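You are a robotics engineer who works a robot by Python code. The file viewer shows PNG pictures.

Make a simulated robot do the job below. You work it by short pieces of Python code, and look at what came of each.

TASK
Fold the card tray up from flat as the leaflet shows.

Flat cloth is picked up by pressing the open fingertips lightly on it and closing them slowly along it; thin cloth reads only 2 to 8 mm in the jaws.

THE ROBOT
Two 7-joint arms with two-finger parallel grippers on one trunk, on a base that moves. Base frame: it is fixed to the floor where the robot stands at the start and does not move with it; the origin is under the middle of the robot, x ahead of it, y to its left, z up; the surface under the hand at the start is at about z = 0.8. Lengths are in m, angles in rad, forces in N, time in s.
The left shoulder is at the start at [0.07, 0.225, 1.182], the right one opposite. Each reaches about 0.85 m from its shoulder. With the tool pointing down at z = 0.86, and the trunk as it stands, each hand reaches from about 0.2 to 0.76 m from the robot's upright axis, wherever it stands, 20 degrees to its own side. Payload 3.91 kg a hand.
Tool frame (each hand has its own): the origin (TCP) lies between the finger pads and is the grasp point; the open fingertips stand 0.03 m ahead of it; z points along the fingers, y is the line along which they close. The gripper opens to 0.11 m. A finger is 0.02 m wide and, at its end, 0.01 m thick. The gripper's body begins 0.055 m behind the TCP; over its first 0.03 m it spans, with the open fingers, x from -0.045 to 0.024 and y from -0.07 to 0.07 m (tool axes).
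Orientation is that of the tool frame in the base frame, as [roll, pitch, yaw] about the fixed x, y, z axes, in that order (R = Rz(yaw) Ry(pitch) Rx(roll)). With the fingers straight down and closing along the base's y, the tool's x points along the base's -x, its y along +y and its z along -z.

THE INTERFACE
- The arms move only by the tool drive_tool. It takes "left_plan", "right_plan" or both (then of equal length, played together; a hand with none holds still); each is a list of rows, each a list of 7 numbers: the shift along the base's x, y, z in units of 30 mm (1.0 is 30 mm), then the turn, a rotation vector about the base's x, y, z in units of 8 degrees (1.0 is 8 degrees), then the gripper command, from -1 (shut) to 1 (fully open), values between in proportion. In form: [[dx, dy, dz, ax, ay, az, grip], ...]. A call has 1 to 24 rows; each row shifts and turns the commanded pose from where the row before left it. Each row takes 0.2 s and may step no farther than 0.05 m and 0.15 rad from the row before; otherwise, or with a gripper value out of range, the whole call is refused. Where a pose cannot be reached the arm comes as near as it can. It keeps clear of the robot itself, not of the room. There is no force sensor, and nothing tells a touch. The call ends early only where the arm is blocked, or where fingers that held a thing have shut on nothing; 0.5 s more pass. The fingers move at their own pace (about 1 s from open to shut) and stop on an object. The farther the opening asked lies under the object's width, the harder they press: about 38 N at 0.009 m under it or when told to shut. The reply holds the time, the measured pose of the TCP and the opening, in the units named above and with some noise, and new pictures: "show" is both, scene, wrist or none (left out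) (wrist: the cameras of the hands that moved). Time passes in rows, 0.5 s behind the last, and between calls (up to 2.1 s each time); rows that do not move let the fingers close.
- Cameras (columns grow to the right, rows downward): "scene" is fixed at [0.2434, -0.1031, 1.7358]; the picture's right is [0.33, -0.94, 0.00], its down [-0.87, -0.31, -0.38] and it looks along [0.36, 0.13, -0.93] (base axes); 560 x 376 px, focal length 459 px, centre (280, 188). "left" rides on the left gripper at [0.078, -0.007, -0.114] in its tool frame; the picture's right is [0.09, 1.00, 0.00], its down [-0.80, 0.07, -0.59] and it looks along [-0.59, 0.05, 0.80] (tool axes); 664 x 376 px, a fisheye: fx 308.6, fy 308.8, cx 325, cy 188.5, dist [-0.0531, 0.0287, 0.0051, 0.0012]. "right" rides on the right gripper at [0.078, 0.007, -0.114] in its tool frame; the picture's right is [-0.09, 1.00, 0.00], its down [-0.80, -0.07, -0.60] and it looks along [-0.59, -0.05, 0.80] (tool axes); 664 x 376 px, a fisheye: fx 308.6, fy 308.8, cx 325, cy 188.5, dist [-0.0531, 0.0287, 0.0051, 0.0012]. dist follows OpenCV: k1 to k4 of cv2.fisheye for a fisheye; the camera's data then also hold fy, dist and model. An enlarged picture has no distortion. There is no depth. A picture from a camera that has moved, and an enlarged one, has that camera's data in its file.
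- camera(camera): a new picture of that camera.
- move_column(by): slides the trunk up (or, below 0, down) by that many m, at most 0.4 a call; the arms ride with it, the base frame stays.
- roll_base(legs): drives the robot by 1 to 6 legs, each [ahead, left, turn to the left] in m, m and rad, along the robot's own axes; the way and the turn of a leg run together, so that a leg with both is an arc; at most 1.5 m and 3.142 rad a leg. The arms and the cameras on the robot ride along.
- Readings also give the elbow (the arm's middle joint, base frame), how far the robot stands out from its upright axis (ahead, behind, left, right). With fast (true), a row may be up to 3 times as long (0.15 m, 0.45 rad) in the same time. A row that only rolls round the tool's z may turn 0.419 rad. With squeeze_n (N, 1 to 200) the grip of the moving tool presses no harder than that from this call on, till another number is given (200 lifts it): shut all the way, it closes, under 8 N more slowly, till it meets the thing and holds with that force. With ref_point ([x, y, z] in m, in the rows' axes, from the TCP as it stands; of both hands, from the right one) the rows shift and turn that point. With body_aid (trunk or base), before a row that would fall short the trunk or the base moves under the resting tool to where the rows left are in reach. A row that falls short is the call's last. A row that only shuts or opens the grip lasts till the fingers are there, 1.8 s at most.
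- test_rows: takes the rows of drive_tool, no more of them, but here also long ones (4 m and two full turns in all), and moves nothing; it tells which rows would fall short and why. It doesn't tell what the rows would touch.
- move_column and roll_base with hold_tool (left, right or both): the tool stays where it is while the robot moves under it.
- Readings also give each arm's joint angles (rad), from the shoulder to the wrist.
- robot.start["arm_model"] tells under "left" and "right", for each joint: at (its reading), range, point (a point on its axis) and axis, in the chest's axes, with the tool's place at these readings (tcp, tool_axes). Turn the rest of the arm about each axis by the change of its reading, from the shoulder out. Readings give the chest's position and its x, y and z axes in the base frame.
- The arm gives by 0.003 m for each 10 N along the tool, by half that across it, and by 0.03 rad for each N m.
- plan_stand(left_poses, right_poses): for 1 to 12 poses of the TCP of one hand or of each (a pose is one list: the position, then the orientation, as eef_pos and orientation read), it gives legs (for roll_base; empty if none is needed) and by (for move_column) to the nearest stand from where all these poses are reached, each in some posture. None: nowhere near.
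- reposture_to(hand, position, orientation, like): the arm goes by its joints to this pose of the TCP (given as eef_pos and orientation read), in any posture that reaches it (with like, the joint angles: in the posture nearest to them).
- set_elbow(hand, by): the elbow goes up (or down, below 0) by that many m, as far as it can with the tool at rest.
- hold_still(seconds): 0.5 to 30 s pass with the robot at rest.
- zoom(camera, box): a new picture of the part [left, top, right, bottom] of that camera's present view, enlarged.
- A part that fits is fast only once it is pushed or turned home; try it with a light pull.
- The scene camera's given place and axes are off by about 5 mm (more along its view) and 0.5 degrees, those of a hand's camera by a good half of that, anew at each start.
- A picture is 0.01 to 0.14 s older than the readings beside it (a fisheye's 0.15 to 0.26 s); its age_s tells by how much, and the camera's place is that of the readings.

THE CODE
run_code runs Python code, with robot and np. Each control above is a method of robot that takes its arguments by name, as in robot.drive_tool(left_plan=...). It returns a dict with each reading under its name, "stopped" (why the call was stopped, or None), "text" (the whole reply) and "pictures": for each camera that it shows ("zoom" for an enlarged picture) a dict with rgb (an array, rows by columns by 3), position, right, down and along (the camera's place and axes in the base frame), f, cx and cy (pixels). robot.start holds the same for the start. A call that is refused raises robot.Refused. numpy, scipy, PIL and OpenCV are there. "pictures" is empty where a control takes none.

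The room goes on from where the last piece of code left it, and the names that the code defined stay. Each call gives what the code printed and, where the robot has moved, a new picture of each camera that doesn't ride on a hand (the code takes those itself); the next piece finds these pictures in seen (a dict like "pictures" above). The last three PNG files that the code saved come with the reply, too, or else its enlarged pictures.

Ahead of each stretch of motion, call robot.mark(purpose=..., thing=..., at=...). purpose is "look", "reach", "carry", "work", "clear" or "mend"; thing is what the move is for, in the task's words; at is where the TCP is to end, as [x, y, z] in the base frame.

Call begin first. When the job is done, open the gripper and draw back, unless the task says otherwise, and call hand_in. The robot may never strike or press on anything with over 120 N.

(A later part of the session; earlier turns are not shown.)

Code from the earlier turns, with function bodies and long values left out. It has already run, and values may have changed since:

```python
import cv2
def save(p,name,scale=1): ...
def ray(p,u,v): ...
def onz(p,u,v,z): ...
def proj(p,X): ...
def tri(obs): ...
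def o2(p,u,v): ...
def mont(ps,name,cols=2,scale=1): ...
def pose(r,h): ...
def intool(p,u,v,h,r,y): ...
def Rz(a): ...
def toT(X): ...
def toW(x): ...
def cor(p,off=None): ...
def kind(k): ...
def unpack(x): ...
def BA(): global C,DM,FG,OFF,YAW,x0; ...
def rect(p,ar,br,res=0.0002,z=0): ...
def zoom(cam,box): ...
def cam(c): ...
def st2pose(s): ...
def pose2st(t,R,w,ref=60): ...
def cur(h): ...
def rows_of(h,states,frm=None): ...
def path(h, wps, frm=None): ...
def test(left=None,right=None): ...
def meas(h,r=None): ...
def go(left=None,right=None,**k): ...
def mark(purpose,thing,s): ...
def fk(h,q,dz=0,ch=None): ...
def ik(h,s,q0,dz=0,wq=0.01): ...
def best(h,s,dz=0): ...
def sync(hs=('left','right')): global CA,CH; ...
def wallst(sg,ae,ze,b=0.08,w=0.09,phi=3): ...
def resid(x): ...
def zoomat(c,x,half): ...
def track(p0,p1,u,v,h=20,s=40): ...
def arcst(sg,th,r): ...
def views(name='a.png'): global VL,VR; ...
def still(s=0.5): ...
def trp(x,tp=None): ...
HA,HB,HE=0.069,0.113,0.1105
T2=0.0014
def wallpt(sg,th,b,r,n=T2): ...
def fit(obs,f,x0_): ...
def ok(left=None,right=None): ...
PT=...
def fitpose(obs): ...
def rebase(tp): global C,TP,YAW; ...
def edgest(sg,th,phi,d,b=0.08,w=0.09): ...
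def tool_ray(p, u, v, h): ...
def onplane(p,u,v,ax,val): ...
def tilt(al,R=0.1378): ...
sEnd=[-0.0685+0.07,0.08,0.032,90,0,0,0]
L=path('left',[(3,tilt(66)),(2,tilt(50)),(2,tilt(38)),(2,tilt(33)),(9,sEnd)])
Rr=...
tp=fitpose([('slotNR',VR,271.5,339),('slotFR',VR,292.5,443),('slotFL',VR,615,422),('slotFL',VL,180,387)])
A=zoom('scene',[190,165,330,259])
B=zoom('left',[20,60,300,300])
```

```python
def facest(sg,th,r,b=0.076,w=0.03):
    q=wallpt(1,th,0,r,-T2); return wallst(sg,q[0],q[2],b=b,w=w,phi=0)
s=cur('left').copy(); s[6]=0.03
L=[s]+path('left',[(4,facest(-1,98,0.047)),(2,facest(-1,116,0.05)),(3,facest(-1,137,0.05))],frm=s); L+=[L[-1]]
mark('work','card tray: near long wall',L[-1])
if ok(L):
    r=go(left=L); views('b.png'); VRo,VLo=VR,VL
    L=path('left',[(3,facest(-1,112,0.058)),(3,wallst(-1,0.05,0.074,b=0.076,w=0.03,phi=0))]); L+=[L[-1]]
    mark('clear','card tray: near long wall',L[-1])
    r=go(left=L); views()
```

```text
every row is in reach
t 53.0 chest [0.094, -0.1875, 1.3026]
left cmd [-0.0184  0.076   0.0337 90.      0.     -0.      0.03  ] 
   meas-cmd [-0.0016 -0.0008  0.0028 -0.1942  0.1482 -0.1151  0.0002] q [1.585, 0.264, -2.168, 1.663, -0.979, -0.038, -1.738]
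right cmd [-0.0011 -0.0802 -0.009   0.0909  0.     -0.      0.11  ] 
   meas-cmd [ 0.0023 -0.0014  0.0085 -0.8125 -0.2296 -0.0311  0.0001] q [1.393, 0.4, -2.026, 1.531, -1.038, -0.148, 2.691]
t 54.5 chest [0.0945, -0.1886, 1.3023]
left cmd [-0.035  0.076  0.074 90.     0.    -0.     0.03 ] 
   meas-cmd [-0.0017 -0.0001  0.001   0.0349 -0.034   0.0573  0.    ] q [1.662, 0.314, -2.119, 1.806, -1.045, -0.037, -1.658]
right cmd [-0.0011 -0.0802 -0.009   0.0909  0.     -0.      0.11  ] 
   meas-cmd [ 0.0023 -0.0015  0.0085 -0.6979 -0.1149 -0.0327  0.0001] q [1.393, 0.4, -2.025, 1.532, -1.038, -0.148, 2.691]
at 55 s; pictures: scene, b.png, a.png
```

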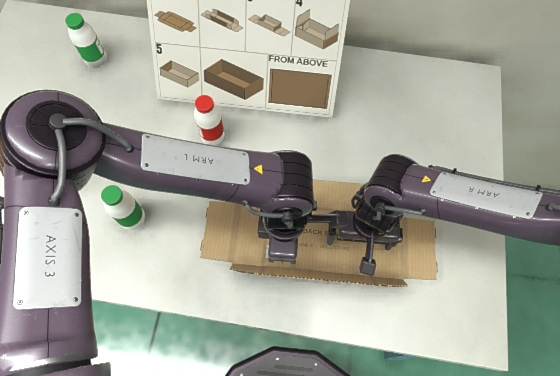

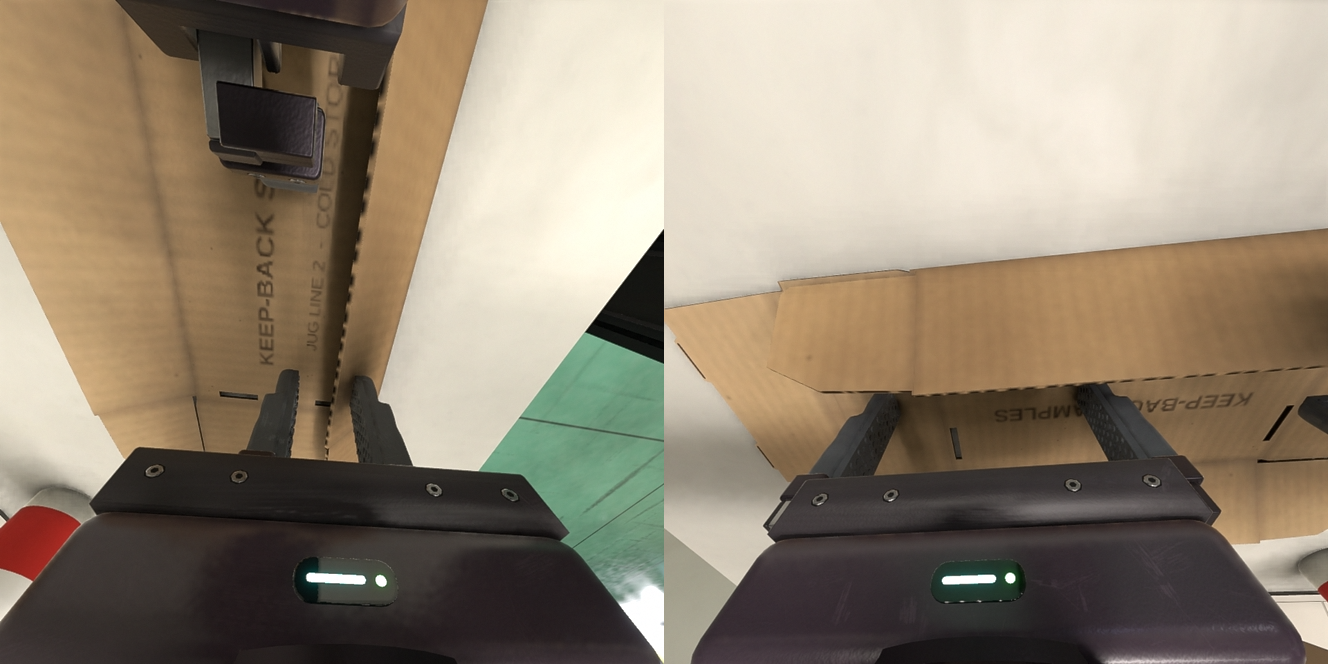

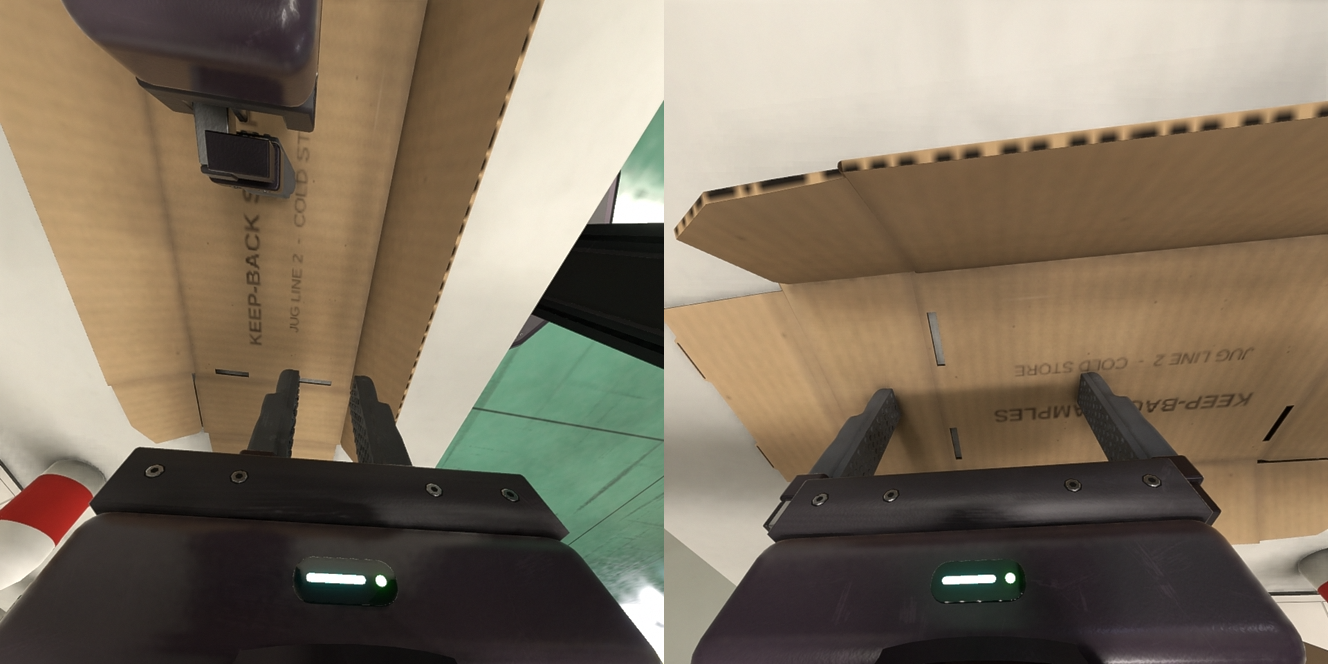

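```python
for V,o,i in((VRo,(248,393),(248,396)),(VR,(174,160),(176,172))):
    print(fit([(V,*o),(V,*i),(V,292.5,443),(V,614,423),(V,1,307)],lambda x:trp([wallpt(-1,x[3],-.1103,.0627,-T2),wallpt(-1,x[3],-.1103,.0627),PT['slotFR'],PT['slotFL'],PT['inNR']],x),[0,0,0,100]))
    print(fit([(V,*o),(V,*i),(V,292.5,443),(V,614,423)],lambda x:trp([wallpt(-1,x[3],-.1103,.0627,-T2),wallpt(-1,x[3],-.1103,.0627),PT['slotFR'],PT['slotFL']],x),[0,0,0,100]))
```

```text
(array([  0.0042,   0.0019,  -1.071 , 125.7862]), array([ 0.7, -1.3,  2.9, -1.3,  0.9,  0.8, -1.1,  0.6, -4.3,  3.7]))
(array([  0.0035,   0.0011,  -0.7476, 126.7263]), array([-0.9, -0.1,  1.4, -0.3,  0.1,  0.8, -0.9, -0.9]))
(array([ 0.0031,  0.0016, -0.7466, 63.6358]), array([ 1.2, -1. ,  1.2,  0.6,  0.5,  0.3,  0. , -1.3, -5.6,  4. ]))
(array([ 0.0033,  0.0013, -0.7472, 63.3914]), array([ 0.1, -0.8,  0.1,  0.7,  0.1,  0.5, -0.7, -1. ]))
at 55 s; pictures: none, as the robot has not moved
```

```python
rebase([0.002,0.0008,-0.4])
L=path('left',[(4,wallst(-1,0.108,0.066,b=0.076,w=0.05,phi=0)),(2,wallst(-1,0.105,0.044,b=0.076,w=0.05,phi=0)),(3,facest(-1,95,0.048,w=0.04)),(2,facest(-1,120,0.051)),(2,facest(-1,142,0.052)),(2,facest(-1,157,0.052))]); L+=[L[-1]]
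Rr=path('right',[(2,[-0.001,-0.08,0.004,0,0,0,0.11]),(2,[0.011,-0.08,0.003,0,0,0,0.11]),(2,[0.012,-0.08,-0.009,0,0,0,0.11])])
mark('work','card tray: near long wall',facest(-1,172,0.052))
if ok(L,Rr):
    r=go(left=L,right=Rr); views()
```

```text
tray now [ 0.5259 -0.0976  0.804 ] 14.85143238747974 from start [-0.0285 -0.0121  0.    ]
every row is in reach
t 58.2 chest [0.0913, -0.1886, 1.3027]
left cmd [-0.0067  0.076   0.0202 90.      0.     -0.      0.03  ] 
   meas-cmd [-0.0016 -0.0012  0.0071 -0.2515  0.6059 -0.2318  0.0011] q [1.564, 0.237, -2.182, 1.576, -0.963, 0.002, -1.794]
right cmd [ 0.012 -0.08  -0.009  0.     0.    -0.     0.11 ] 
   meas-cmd [-0.0004  0.0009  0.0088 -0.1497 -0.1148 -0.091   0.0002] q [1.384, 0.375, -2.012, 1.464, -1.044, -0.122, 2.655]
at 59 s; pictures: scene, a.png
```

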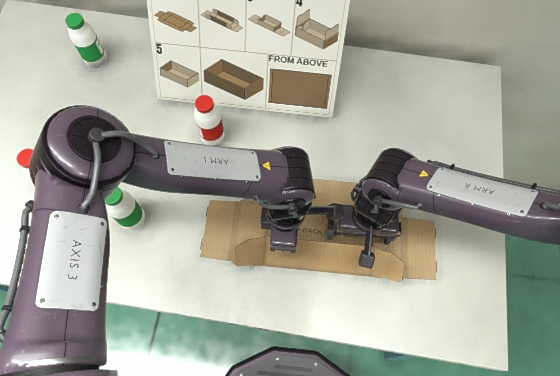

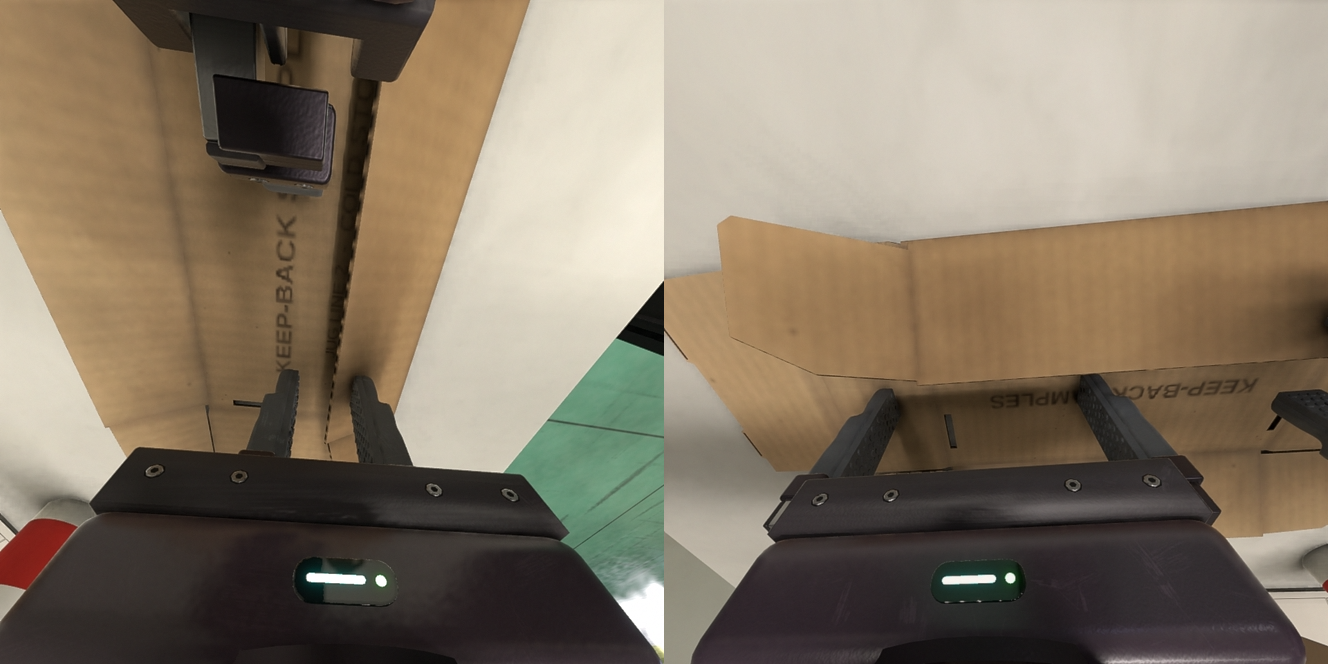

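```python
def earpt(sg,sb,th,ea,x,r,n=T2):
    # x along the ear from its crease, r above the wall's crease, ea fold angle
    e=np.radians(ea); return wallpt(sg,th,sb*(0.1103+x*np.cos(e)-n*np.sin(e)),r,x*np.sin(e)+n*np.cos(e))
print(fit([(VR,253,383),(VR,287.5,431),(VR,154,374),(VR,66,337),(VR,54,224),(VR,598,452)],lambda x:trp([wallpt(-1,x[3],-.1103,.0627,-T2),PT['slotFR'],earpt(-1,-1,x[3],x[4],.039,.058,-T2),earpt(-1,-1,x[3],x[4],.064,.045,-T2),earpt(-1,-1,x[3],x[4],.064,.0075,-T2),[.072,.1103,0]],x),[0,0,0,145,-10]))
L=path('left',[(3,facest(-1,125,0.056)),(3,wallst(-1,0.045,0.072,b=0.076,w=0.03,phi=0))]); L+=[L[-1]]
mark('clear','card tray: near long wall',L[-1])
r=go(left=L); views()
```

```text
(array([  0.0023,   0.0014,  -0.4295, 146.5821, -27.4706]), array([ 0.8,  0.9,  0.3,  0.5, -0.2, -0.6,  0.6, -1. , -0.7,  0.6, -1. , -1.2]))
t 60.6 chest [0.0941, -0.1876, 1.304]
left cmd [-0.03   0.076  0.072 90.     0.    -0.     0.03 ] 
   meas-cmd [-0.0022 -0.0021  0.0014 -0.0809 -0.0914 -0.1145 -0.0003] q [1.656, 0.304, -2.126, 1.773, -1.038, -0.024, -1.688]
right cmd [ 0.012 -0.08  -0.009  0.     0.    -0.     0.11 ] 
   meas-cmd [-0.0003  0.0009  0.0088 -0.2643 -0.0004 -0.0913  0.0001] q [1.386, 0.379, -2.012, 1.473, -1.045, -0.124, 2.66]
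at 61 s; pictures: scene, a.png
```

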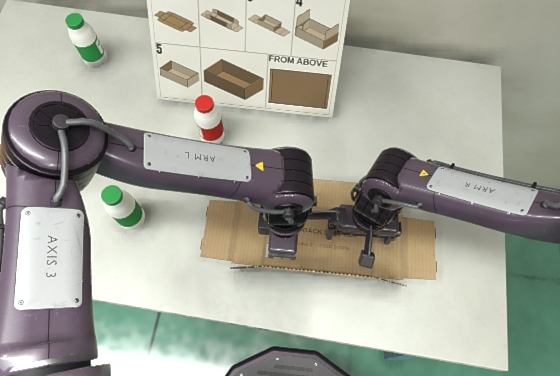

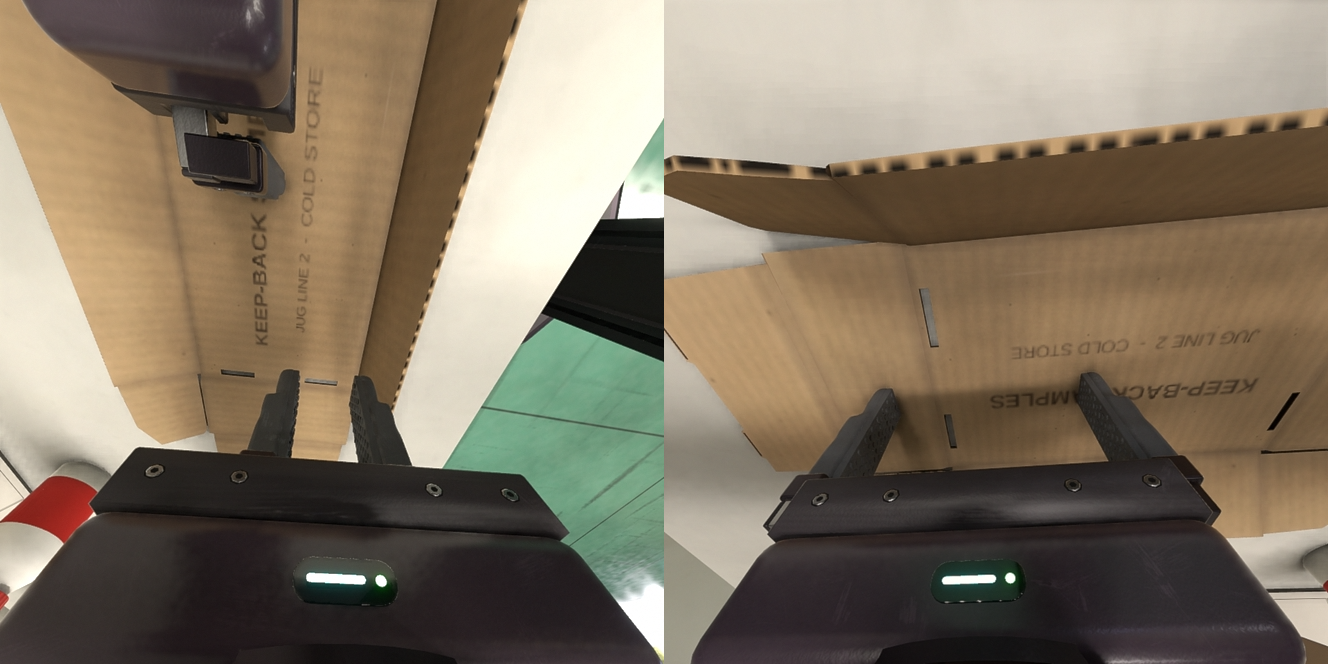

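```python
print(fit([(VR,167,164),(VR,169,178),(VR,287.5,431),(VR,265,318),(VR,620,411),(VR,11,168)],lambda x:trp([wallpt(-1,x[3],-.1103,.0627,-T2),wallpt(-1,x[3],-.1103,.0627,T2),PT['slotFR'],PT['slotNR'],PT['slotFL'],earpt(-1,-1,x[3],x[4],.039,.058,T2)],x),[0,0,0,75,-10]))
A=zoom('scene',[220,235,420,310]); B=zoom('right',[60,0,330,150]); mont([A,B],'b.png')
```

```text
(array([  0.0024,   0.0013,  -0.966 ,  77.0009, -10.3503]), array([-2.5, -0.7, -0.8,  1.3, -0.5, -0.6,  0.8, -1.1, -0.7, -0.5,  3.5, -1.1]))
at 61 s; pictures: b.png
```

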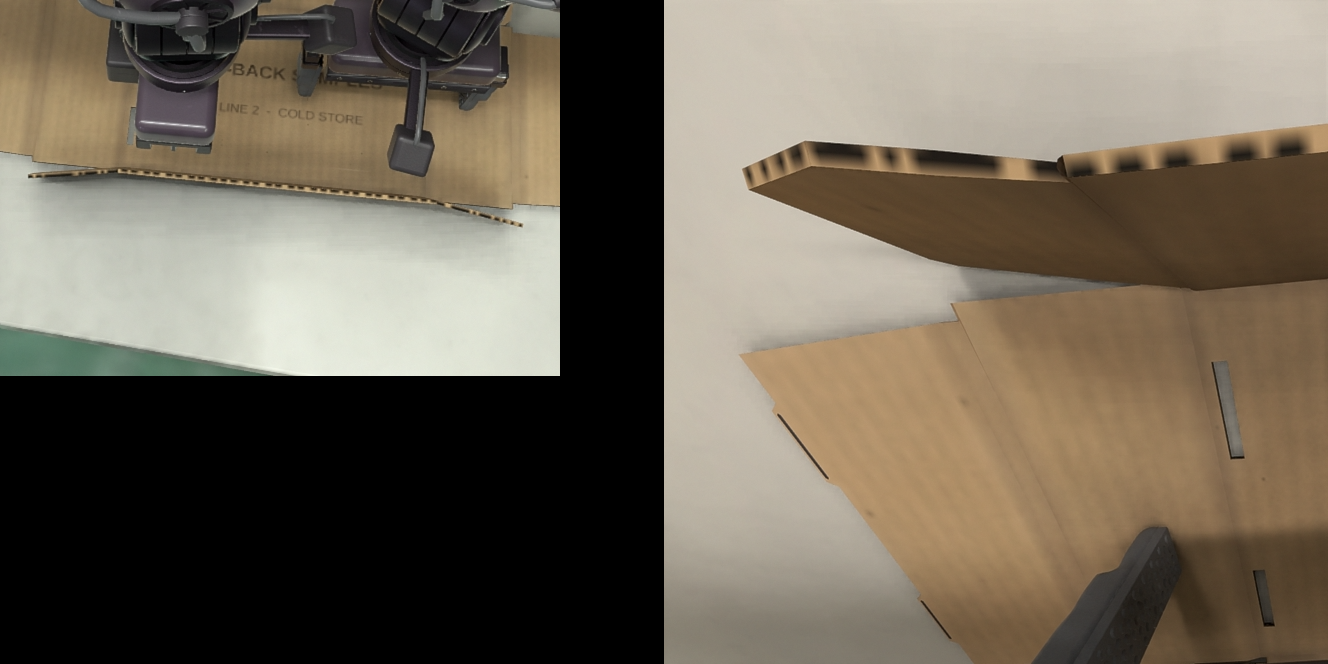

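```python
rebase([0.0018,0.001,-0.6])
L=path('left',[(6,wallst(1,0.128,0.05,b=0.076,w=0.05,phi=0)),(3,wallst(1,0.129,0.018,b=0.076,w=0.05,phi=0)),(2,edgest(1,48,0,0.015,b=0.076,w=0.05)),(2,edgest(1,72,0,0.014,b=0.076,w=0.05)),(2,facest(1,100,0.048,w=0.04)),(2,facest(1,125,0.051)),(3,facest(1,147,0.052))]); L+=[L[-1]]
mark('work','card tray: far long wall',L[-1])
if ok(L):
    r=go(left=L); views()
```

```text
tray now [ 0.5274 -0.0962  0.804 ] 14.251432387479742 from start [-0.0266 -0.0113  0.    ]
every row is in reach
t 65.1 chest [0.0943, -0.1873, 1.3041]
left cmd [ 0.0112  0.076   0.0281 90.      0.     -0.      0.03  ] 
   meas-cmd [ 0.0033 -0.0009  0.005   0.174  -1.4087 -0.1189  0.0012] q [1.566, 0.241, -2.162, 1.531, -0.974, -0.009, -1.838]
right cmd [ 0.011  -0.0809 -0.009   0.6     0.     -0.      0.11  ] 
   meas-cmd [-0.0004  0.001   0.0088  0.0794  0.0569  0.0346  0.0001] q [1.386, 0.379, -2.012, 1.475, -1.045, -0.126, 2.656]
at 65 s; pictures: scene, a.png
```

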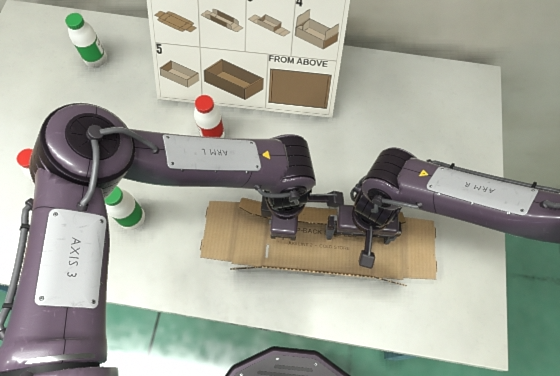

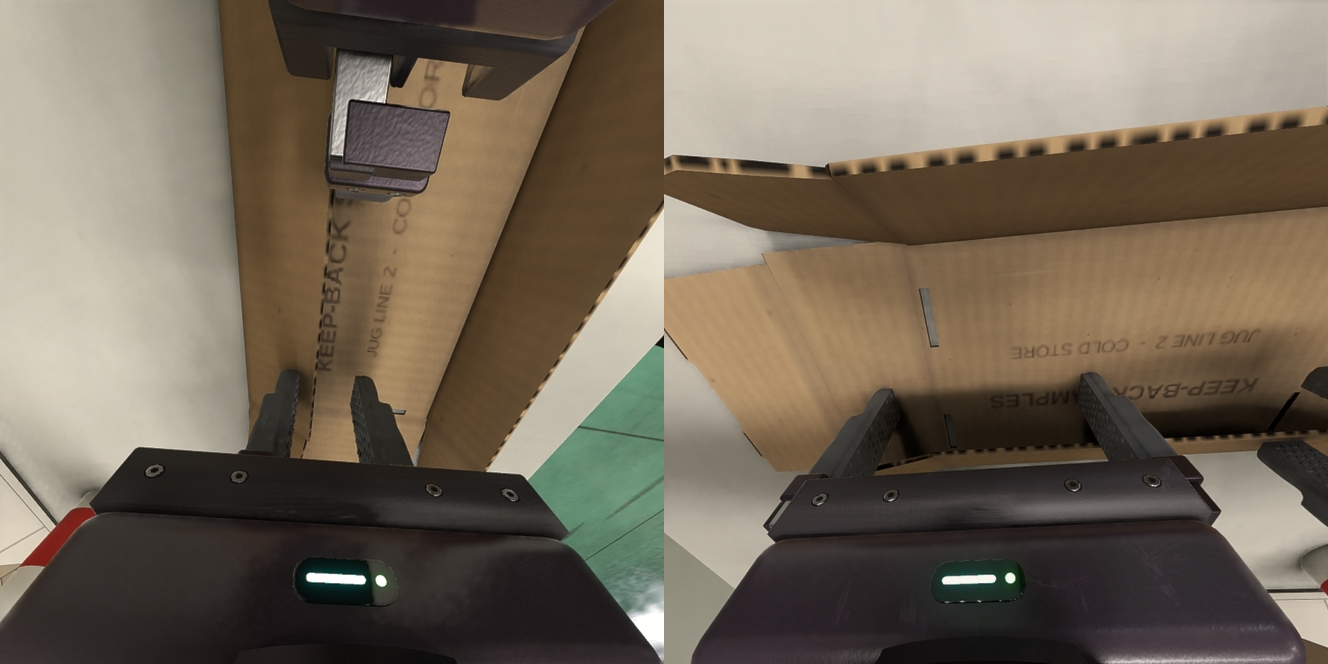

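```python
def earst(sg,sb,aI,s,z,w=0.046): return [sg*(aI+w/2),sb*s,z,90,0,0,w]
L=path('left',[(3,facest(1,118,0.057)),(2,wallst(1,0.058,0.072,b=0.085,w=0.03,phi=0)),(5,earst(1,1,0.105,0.158,0.074,0.02))])
mark('reach','card tray: far left ear',L[-1])
if ok(L):
    r=go(left=L); views()
```

```text
every row is in reach
t 67.8 chest [0.0947, -0.1879, 1.3038]
left cmd [ 0.115  0.158  0.074 90.     0.    -0.     0.02 ] 
   meas-cmd [ 0.0006 -0.0011  0.0024 -0.0538  0.0341  0.1146  0.0003] q [1.658, 0.3, -2.227, 1.244, -0.986, 0.269, -2.138]
right cmd [ 0.011  -0.0809 -0.009   0.6     0.     -0.      0.11  ] 
   meas-cmd [-0.0003  0.0009  0.0088  0.0794  0.0569  0.0346  0.0001] q [1.384, 0.379, -2.014, 1.473, -1.044, -0.126, 2.655]
at 68 s; pictures: scene, a.png
```

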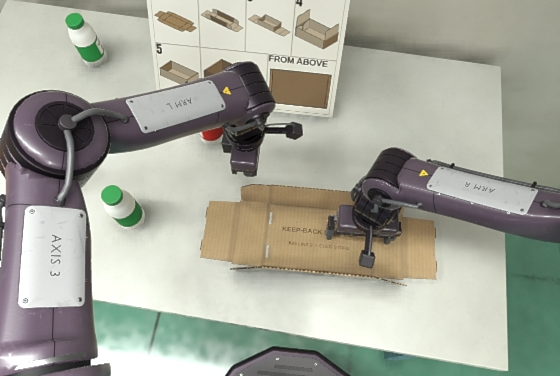

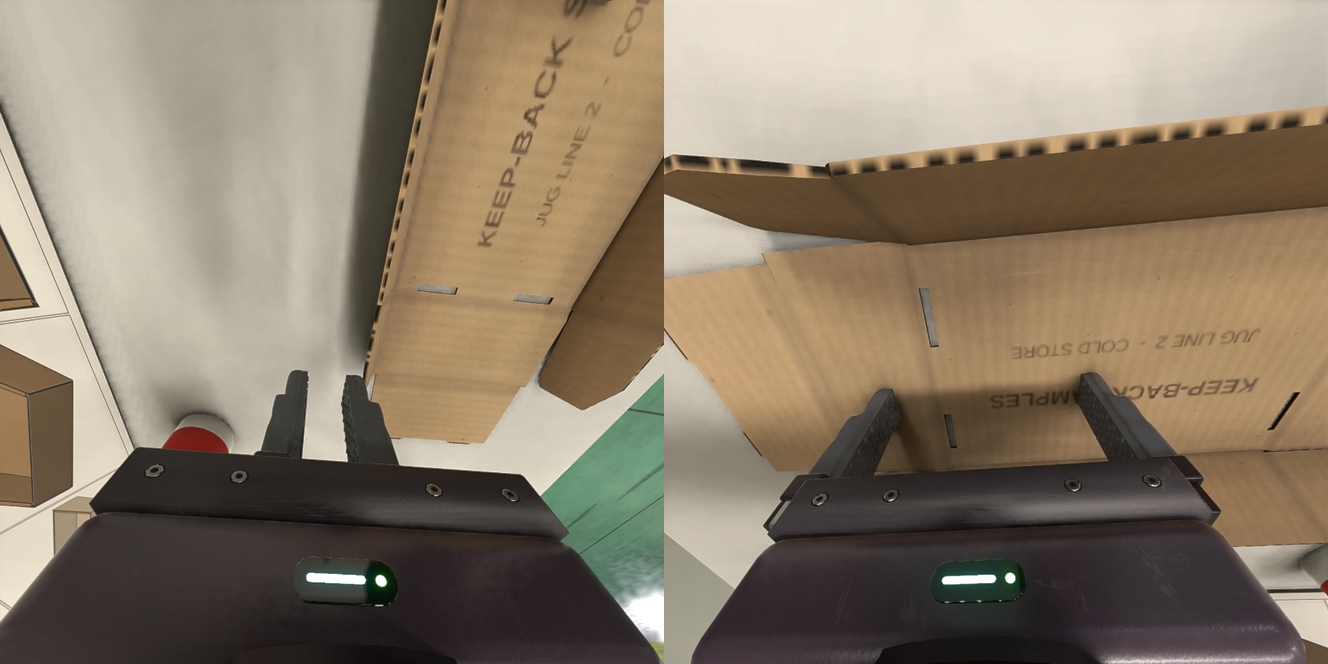

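```python
print(fit([(VL,441,0),(VL,437,289),(VL,533,299),(VR,663,544)],lambda x:trp([wallpt(1,x[3],x[4],.0627,0),PT['slotFL'],PT['slotNL'],wallpt(1,x[3],x[5],.0627,T2)],x),[0,0,0,72,0,.1]))
def earfold(h,sg,sb,wend=0.016):
    E=lambda *a: earst(sg,sb,*a); z=0.028
    P_=path(h,[(3,E(0.111,0.158,z+.004,0.02)),(2,E(0.080,0.157,z,0.028)),(2,E(0.055,0.143,z,0.042)),(2,E(0.046,0.120,z,0.048)),(2,E(0.049,0.096,z,0.040)),(3,E(0.0745-wend,0.085,z,wend))])
    return P_+[P_[-1]]*2
L=earfold('left',1,1)
mark('work','card tray: far left ear',L[-1])
if ok(L):
    r=go(left=L,squeeze_n=12); views()
```

```text
(array([ 0.0034,  0.0017, -0.2575, 71.8491,  0.0152,  0.1089]), array([-0.1, -0. , -0.4, -0.5, -0.1,  0.3, -0. , -1.1]))
every row is in reach
t 71.5 chest [0.0941, -0.1892, 1.3027]
left cmd [ 0.0665  0.085   0.028  90.      0.     -0.      0.016 ] 
   meas-cmd [-0.0016 -0.0007  0.0022 -0.2836 -0.3216 -0.2276  0.0097] q [1.51, 0.206, -2.11, 1.285, -1.025, 0.08, -2.019]
right cmd [ 0.011  -0.0809 -0.009   0.6     0.     -0.      0.11  ] 
   meas-cmd [-0.0002  0.001   0.0088  0.0794  0.0569  0.0346  0.0001] q [1.386, 0.379, -2.014, 1.473, -1.045, -0.126, 2.655]
at 71 s; pictures: scene, a.png
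```

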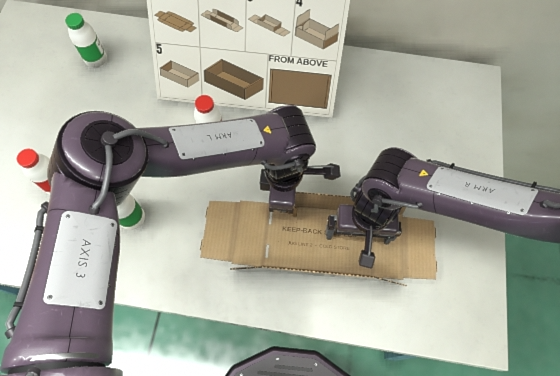

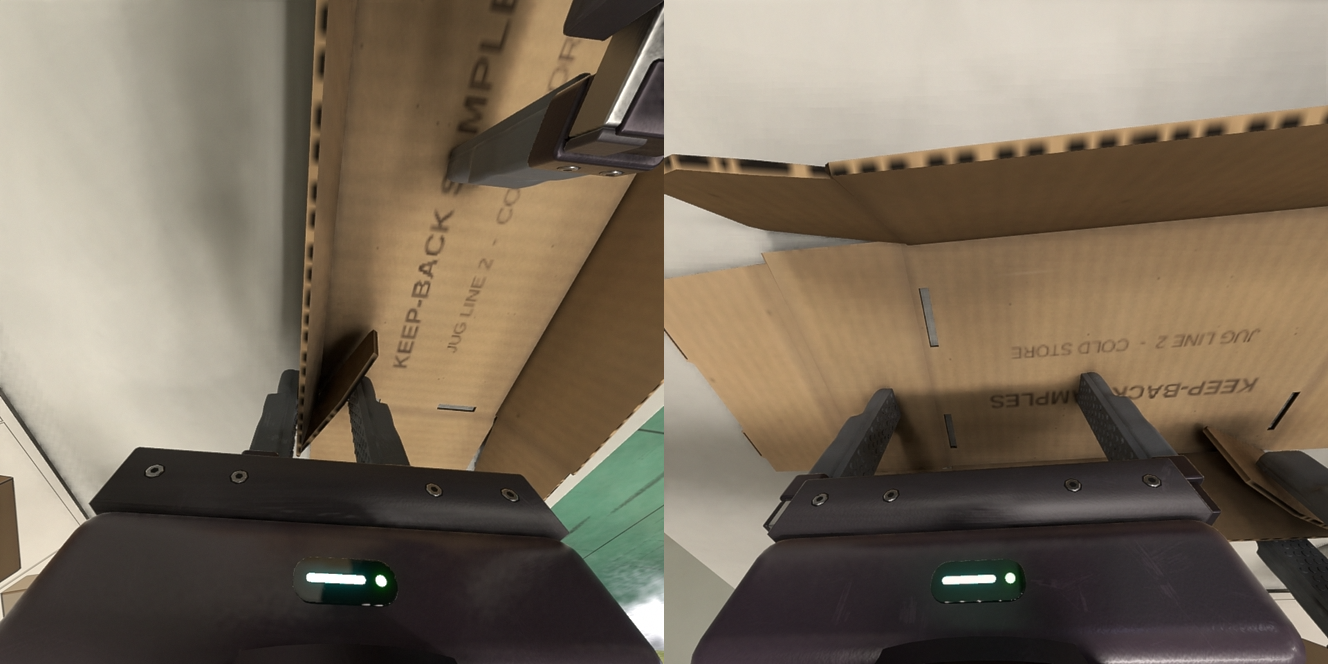

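```python
still(0.5); views()
print(fit([(VL,323,0),(VL,457,408),(VL,300,452),(VL,378,357),(VL,377,334),(VR,620,411)],lambda x:trp([wallpt(1,x[3],x[5],.0627,0),PT['slotNL'],wallpt(1,x[3],.1103,.0627,0),earpt(1,1,x[3],x[4],.064,.045,-T2),earpt(1,1,x[3],x[4],.064,.0075,-T2),PT['slotFL']],x),[0,0,0,85,150,0]))
```

```text
t 72.0 chest [0.0941, -0.1892, 1.3027] [0.0914, -0.188, 0.245]
left meas [ 0.0653  0.0842  0.0303 89.7164 -0.3216 -0.2276  0.017 ] 
   meas-cmd [-0.0012 -0.0008  0.0023 -0.2836 -0.3216 -0.2276  0.001 ]
right meas [ 0.0109 -0.0799 -0.0002  0.6794  0.0569  0.0346  0.1101] 
   meas-cmd [-0.0002  0.001   0.0088  0.0794  0.0569  0.0346  0.0001]
(array([  0.0007,  -0.0008,  -0.0105,  82.0979, 150.4144,  -0.0343]), array([ 0.3,  0. ,  0.3, -0.7, -1.4,  2.5,  0.2,  0.3, -0.2, -0.4, -1.5, -1.3]))
at 72 s; pictures: scene, a.png
```

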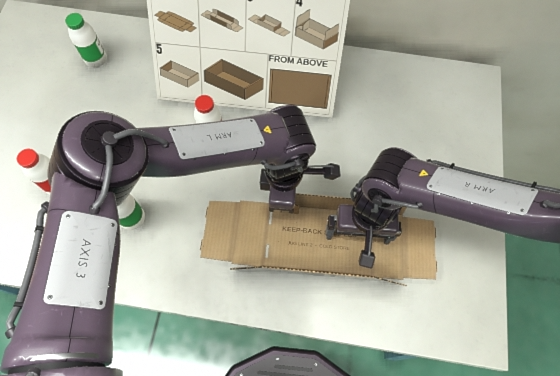

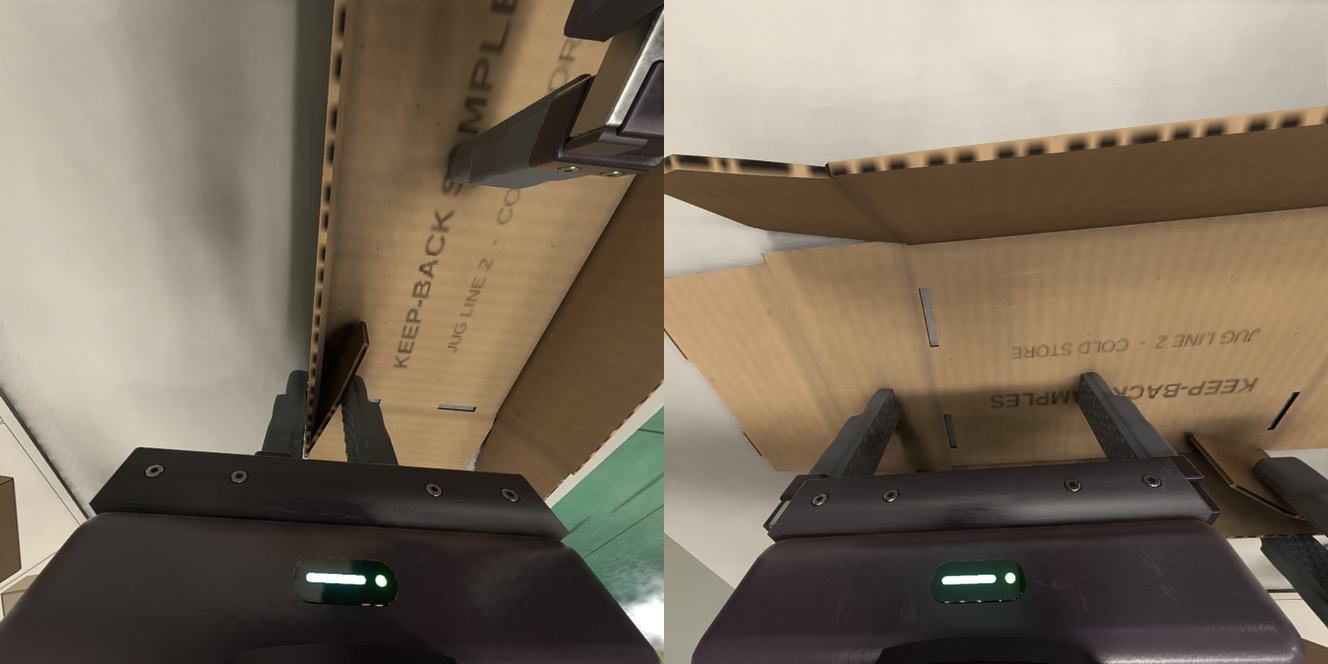

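```python
L=path('left',[(3,earst(1,1,0.048,0.108,0.032,0.045)),(2,earst(1,1,0.040,0.142,0.05,0.045)),(7,earst(-1,1,0.105,0.158,0.074,0.02))])
for s in L[5:]: s[2]=max(s[2],min(0.074,0.05+(0.063-s[0])*0.3))
mark('reach','card tray: near left ear',L[-1])
if ok(L):
    r=go(left=L,squeeze_n=200); views()
```

```text
every row is in reach
t 74.9 chest [0.094, -0.1889, 1.3007]
left cmd [-0.115  0.158  0.074 90.     0.    -0.     0.02 ] 
   meas-cmd [-0.001  -0.0012  0.0005  0.0033 -0.435  -0.0573  0.0008] q [1.641, 0.644, -2.155, 2.15, -1.077, -0.248, -1.705]
right cmd [ 0.011  -0.0809 -0.009   0.6     0.     -0.      0.11  ] 
   meas-cmd [-0.0002  0.001   0.0088  0.0794  0.0569  0.0346  0.0001] q [1.4, 0.375, -2.03, 1.477, -1.035, -0.113, 2.663]
at 75 s; pictures: scene, a.png
```

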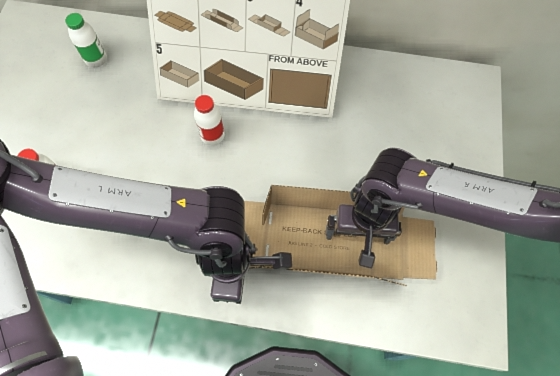

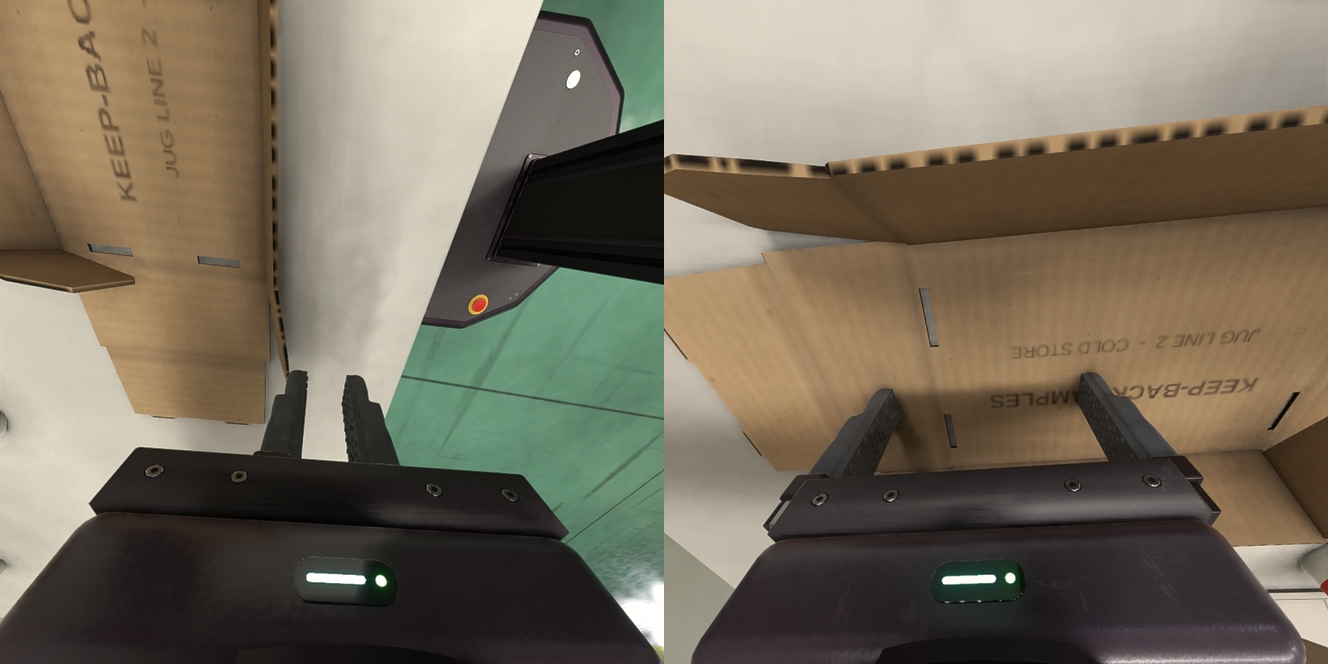

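```python
print(fit([(VL,111,249),(VL,218,261),(VL,71,290),(VL,134,281),(VR,620,411),(VR,657,544)],lambda x:trp([PT['slotFL'],PT['slotNL'],earpt(1,1,x[3],x[4],.039,.058,0),earpt(1,1,x[3],x[4],.064,.045,0),PT['slotFL'],wallpt(1,x[3],.109,.0627)],x),[0,0,0,72,80]))
L=earfold('left',-1,1,0.0145)
mark('work','card tray: near left ear',L[-1])
if ok(L):
    r=go(left=L); views()
```

```text
(array([-0.0105, -0.0007, -6.1127, 91.6777, 77.1047]), array([ -4.8,  -8.3,  -0.5,   5.1, -13. , -14.4, -10.2,  11.1,  -8.6,  -1. ,  24.3, -21.6]))
every row is in reach
t 78.2 chest [0.0944, -0.1891, 1.3006]
left cmd [-0.0672  0.085   0.028  90.      0.     -0.      0.0145] 
   meas-cmd [-0.0008 -0.0002  0.0008  0.0042 -0.435   0.1719  0.0003] q [1.494, 0.365, -2.091, 1.805, -1.047, -0.201, -1.728]
right cmd [ 0.011  -0.0809 -0.009   0.6     0.     -0.      0.11  ] 
   meas-cmd [-0.0001  0.001   0.0088  0.0794  0.0569  0.0346  0.0001] q [1.4, 0.374, -2.03, 1.478, -1.035, -0.113, 2.665]
at 78 s; pictures: scene, a.png
```

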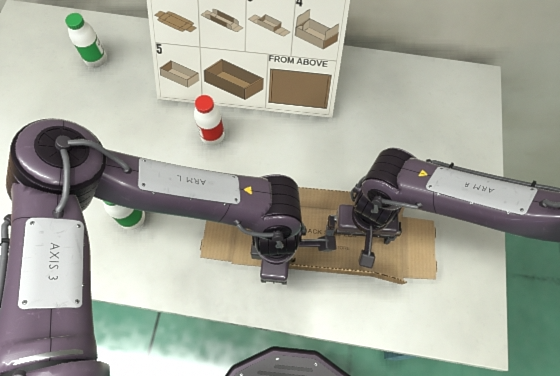

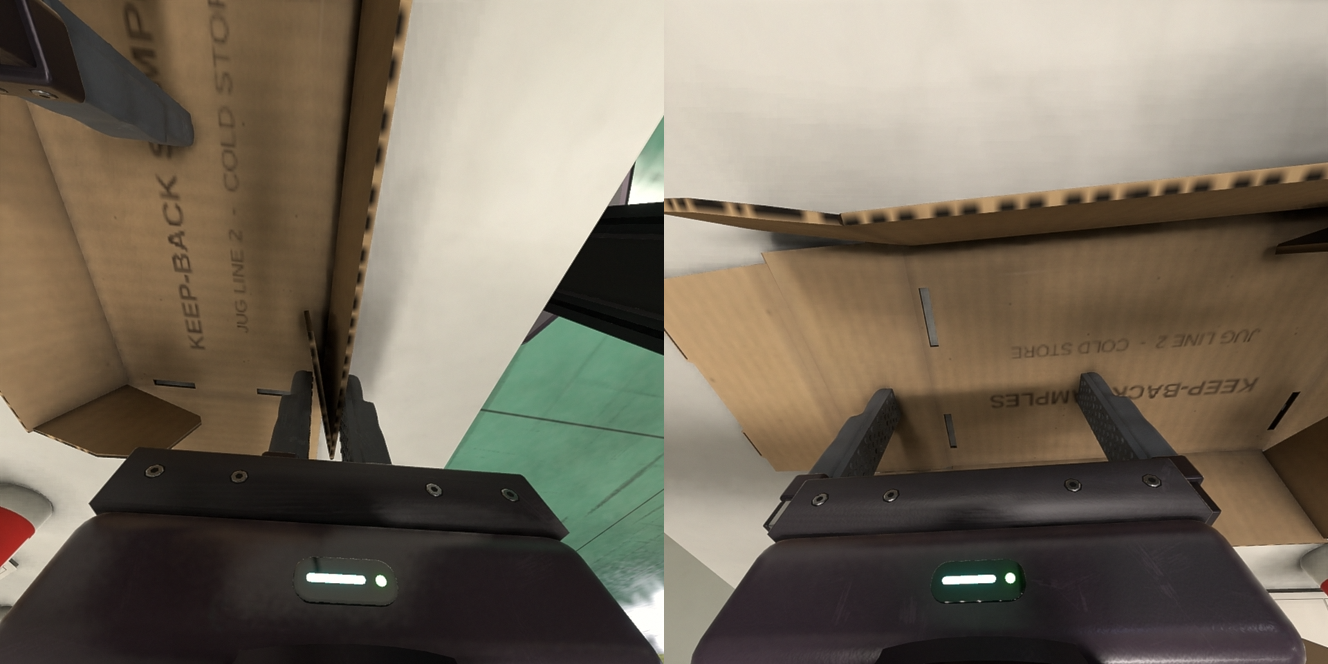

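```python
ST=dict(wN=77,wF=72,eNL=85,eFL=83,eNR=-10,eFR=-3,L=[0,0,0],R=[0,0,0])
def flappts(h,n=0):
    # (s,z) of h1,h2,h3, free edge, tab tip on the mid plane
    p=np.array([0.1131,-T2]); out=[p]; ang=0
    for a,l in zip(list(h)+[0],[0.0636,0.0066,0.0602,0.0028]):
        ang+=np.radians(a); p=p+l*np.array([np.cos(ang),np.sin(ang)]); out.append(p)
    return np.array(out)
def model(st):
    P_=[[[-HA,-.113,0],[HA,-.113,0],[HA,.113,0],[-HA,.113,0]]]
    for sg,k in((-1,'N'),(1,'F')):
        w=st['w'+k]; P_.append([wallpt(sg,w,b,r,0) for b,r in[(-.1103,0),(-.1103,.0627),(.1103,.0627),(.1103,0)]])
        for sb,j in((1,'L'),(-1,'R')):
            P_.append([earpt(sg,sb,w,st['e'+k+j],x,r,0) for x,r in[(0,.003),(.06,.003),(.064,.0075),(.064,.045),(.039,.058),(0,.061)]])
            P_.append([[sg*a,sb*b,0] for a,b in[(.022,.1045),(.0505,.1045),(.0505,.1087),(.022,.1087)]])
    for sb,j in((1,'L'),(-1,'R')):
        f=flappts(st[j]); q=lambda i,a:[a,sb*f[i,0],f[i,1]]
        P_+=[[q(0,-.07),q(1,-.07),q(1,.07),q(0,.07)],[q(1,-.066),q(2,-.066),q(2,.066),q(1,.066)],[q(2,-.066),q(3,-.063),q(3,.063),q(2,.066)]]
        for sg in(-1,1): P_.append([q(3,sg*.023),q(4,sg*.0245),q(4,sg*.0487),q(3,sg*.05)])
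    return P_
def overlay(p,st=None,tp=(0,0,0)):
    im=p['rgb'].copy()
    for poly in model(st or ST):
        uv=proj(cor(p),toW(trp(poly,tp))); cv2.polylines(im,[np.round(np.clip(uv,-3000,3000)*8).astype(np.int32)],True,(0,80,255),1,cv2.LINE_AA,3)
    return im
print(fit([(VL,175,384),(VL,201,420),(VL,168,447),(VL,96,455),(VL,30,430),(VR,620,411),(VR,265,318)],lambda x:trp([PT['slotFL'],earpt(1,1,x[3],x[4],.064,.0075,0),earpt(1,1,x[3],x[4],.064,x[5],0),earpt(1,1,x[3],x[4],.039,.058,0),wallpt(1,x[3],.1103,.0627,0),PT['slotFL'],PT['slotNR']],x),[0,0,0,72,80,.04]))
L=path('left',[(3,earst(-1,1,0.048,0.102,0.05,0.042)),(2,earst(-1,1,0.036,0.102,0.076,0.042)),(5,[0.077,0.072,0.074,90,0,0,0.042]),(4,[0.074,0.07,0.004,90,0,0,0.042]),(2,[0.0695,0.07,0.0,90,0,0,0.02])])+[[0.0695,0.07,0.0,90,0,0,0.0]]
mark('reach','card tray: far long wall',L[-1])
if ok(L):
    r=go(left=L); views()
```

```text
(array([ 0.0015, -0.    ,  0.0401, 71.7867, 82.6805,  0.036 ]), array([ 0.2,  0.3, -0.5,  1.4, -0.3, -0.4,  0.5, -1.5, -0.3,  1.5, -0.8, -0.6, -0.2, -0.1]))
every row is in reach
t 82.2 chest [0.0942, -0.1881, 1.3039]
left cmd [ 0.0695  0.07    0.     90.      0.     -0.      0.    ] 
   meas-cmd [ 0.0001 -0.0004  0.0013  0.0035 -0.1485 -0.0573  0.0023] q [1.431, 0.134, -2.115, 1.157, -0.997, 0.084, -2.049]
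right cmd [ 0.011  -0.0809 -0.009   0.6     0.     -0.      0.11  ] 
   meas-cmd [-0.      0.0011  0.0088  0.194   0.0568  0.0347  0.0002] q [1.396, 0.372, -2.033, 1.475, -1.031, -0.117, 2.663]
at 82 s; pictures: scene, a.png
```

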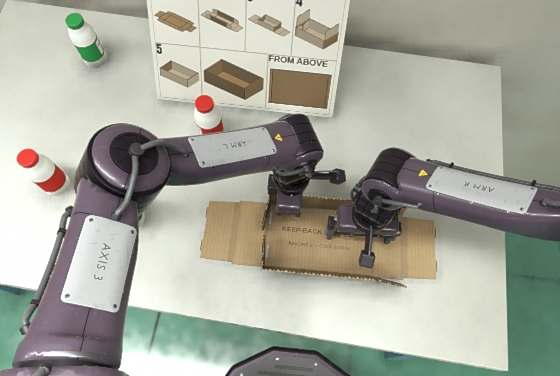

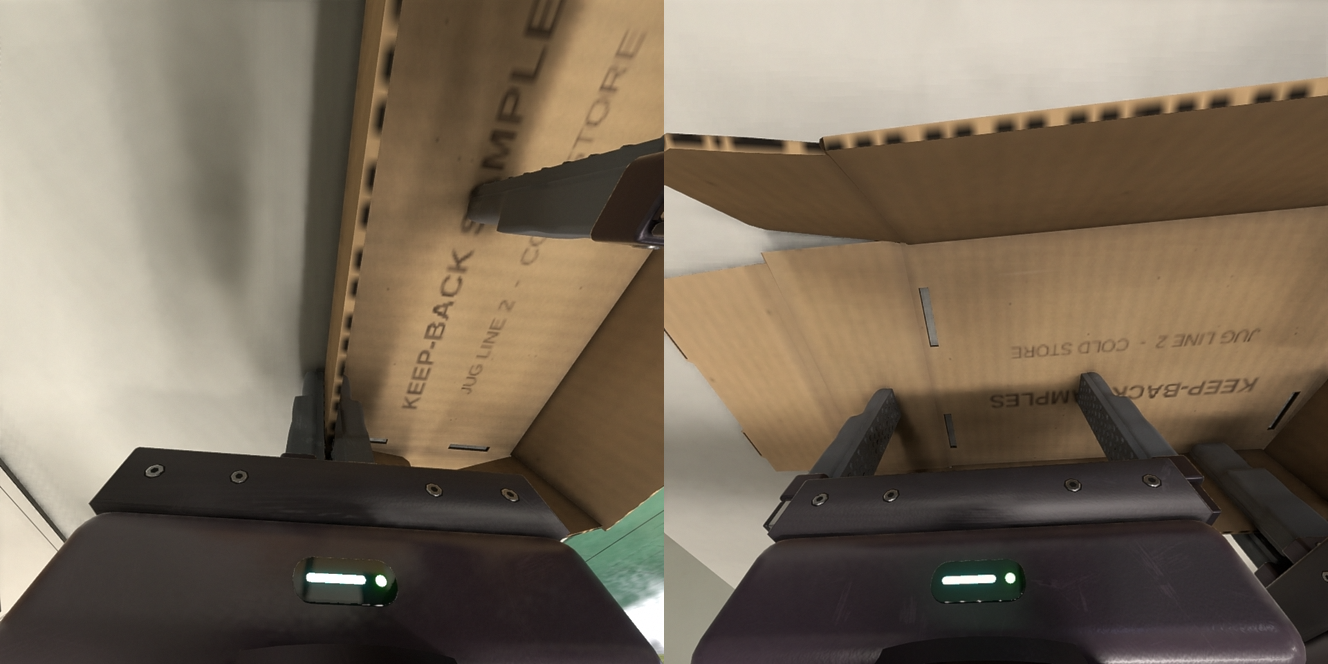

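```python
print(fit([(VR,156,138),(VR,160,151),(VR,287.5,431),(VR,265,317.5),(VR,620,410)],lambda x:trp([wallpt(-1,x[3],-.1103,.0627,-T2),wallpt(-1,x[3],-.1103,.0627,T2),PT['slotFR'],PT['slotNR'],PT['slotFL']],x),[0,0,0,75]))
E=lambda *a: earst(-1,-1,*a); z=0.028
Rr=path('right',[(4,[0.004,-0.098,0.045,20,0,0,0.08]),(4,[-0.045,-0.135,0.078,48,0,0,0.04]),(4,[-0.112,-0.156,0.074,76,0,0,0.02]),(4,E(0.115,0.158,z+.004,0.02)),(2,E(0.080,0.157,z,0.028)),(2,E(0.055,0.143,z,0.042)),(2,E(0.046,0.120,z,0.048)),(2,E(0.047,0.096,z,0.036)),(3,E(0.073-0.014,0.085,z,0.014))]); Rr+=[Rr[-1]]*2
mark('work','card tray: near right ear',Rr[-1])
if ok(None,Rr):
    r=go(right=Rr[:-1] if len(Rr)==25 else Rr); views()
```

```text
(array([ 0.0013,  0.0003,  0.1644, 72.5081]), array([ 0.3, -1.7, -0.3,  1.7, -0.4,  0.1,  0.3,  0.2,  0.1, -0.1]))
every row is in reach
t 88.5 chest [0.0978, -0.1887, 1.3022]
left cmd [ 0.0695  0.07    0.     90.      0.     -0.      0.    ] 
   meas-cmd [ 0.0002 -0.0008  0.0013 -0.1684  0.0914  0.057   0.0023] q [1.436, 0.141, -2.108, 1.171, -1.004, 0.079, -2.049]
right cmd [-0.066 -0.085  0.028 90.     0.    -0.     0.014] 
   meas-cmd [ 0.0002 -0.0023 -0.0012  0.1179  0.1482  0.1722  0.    ] q [1.461, 0.49, -2.059, 1.84, -1.072, -0.234, 1.307]
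at 89 s; pictures: scene, a.png
```

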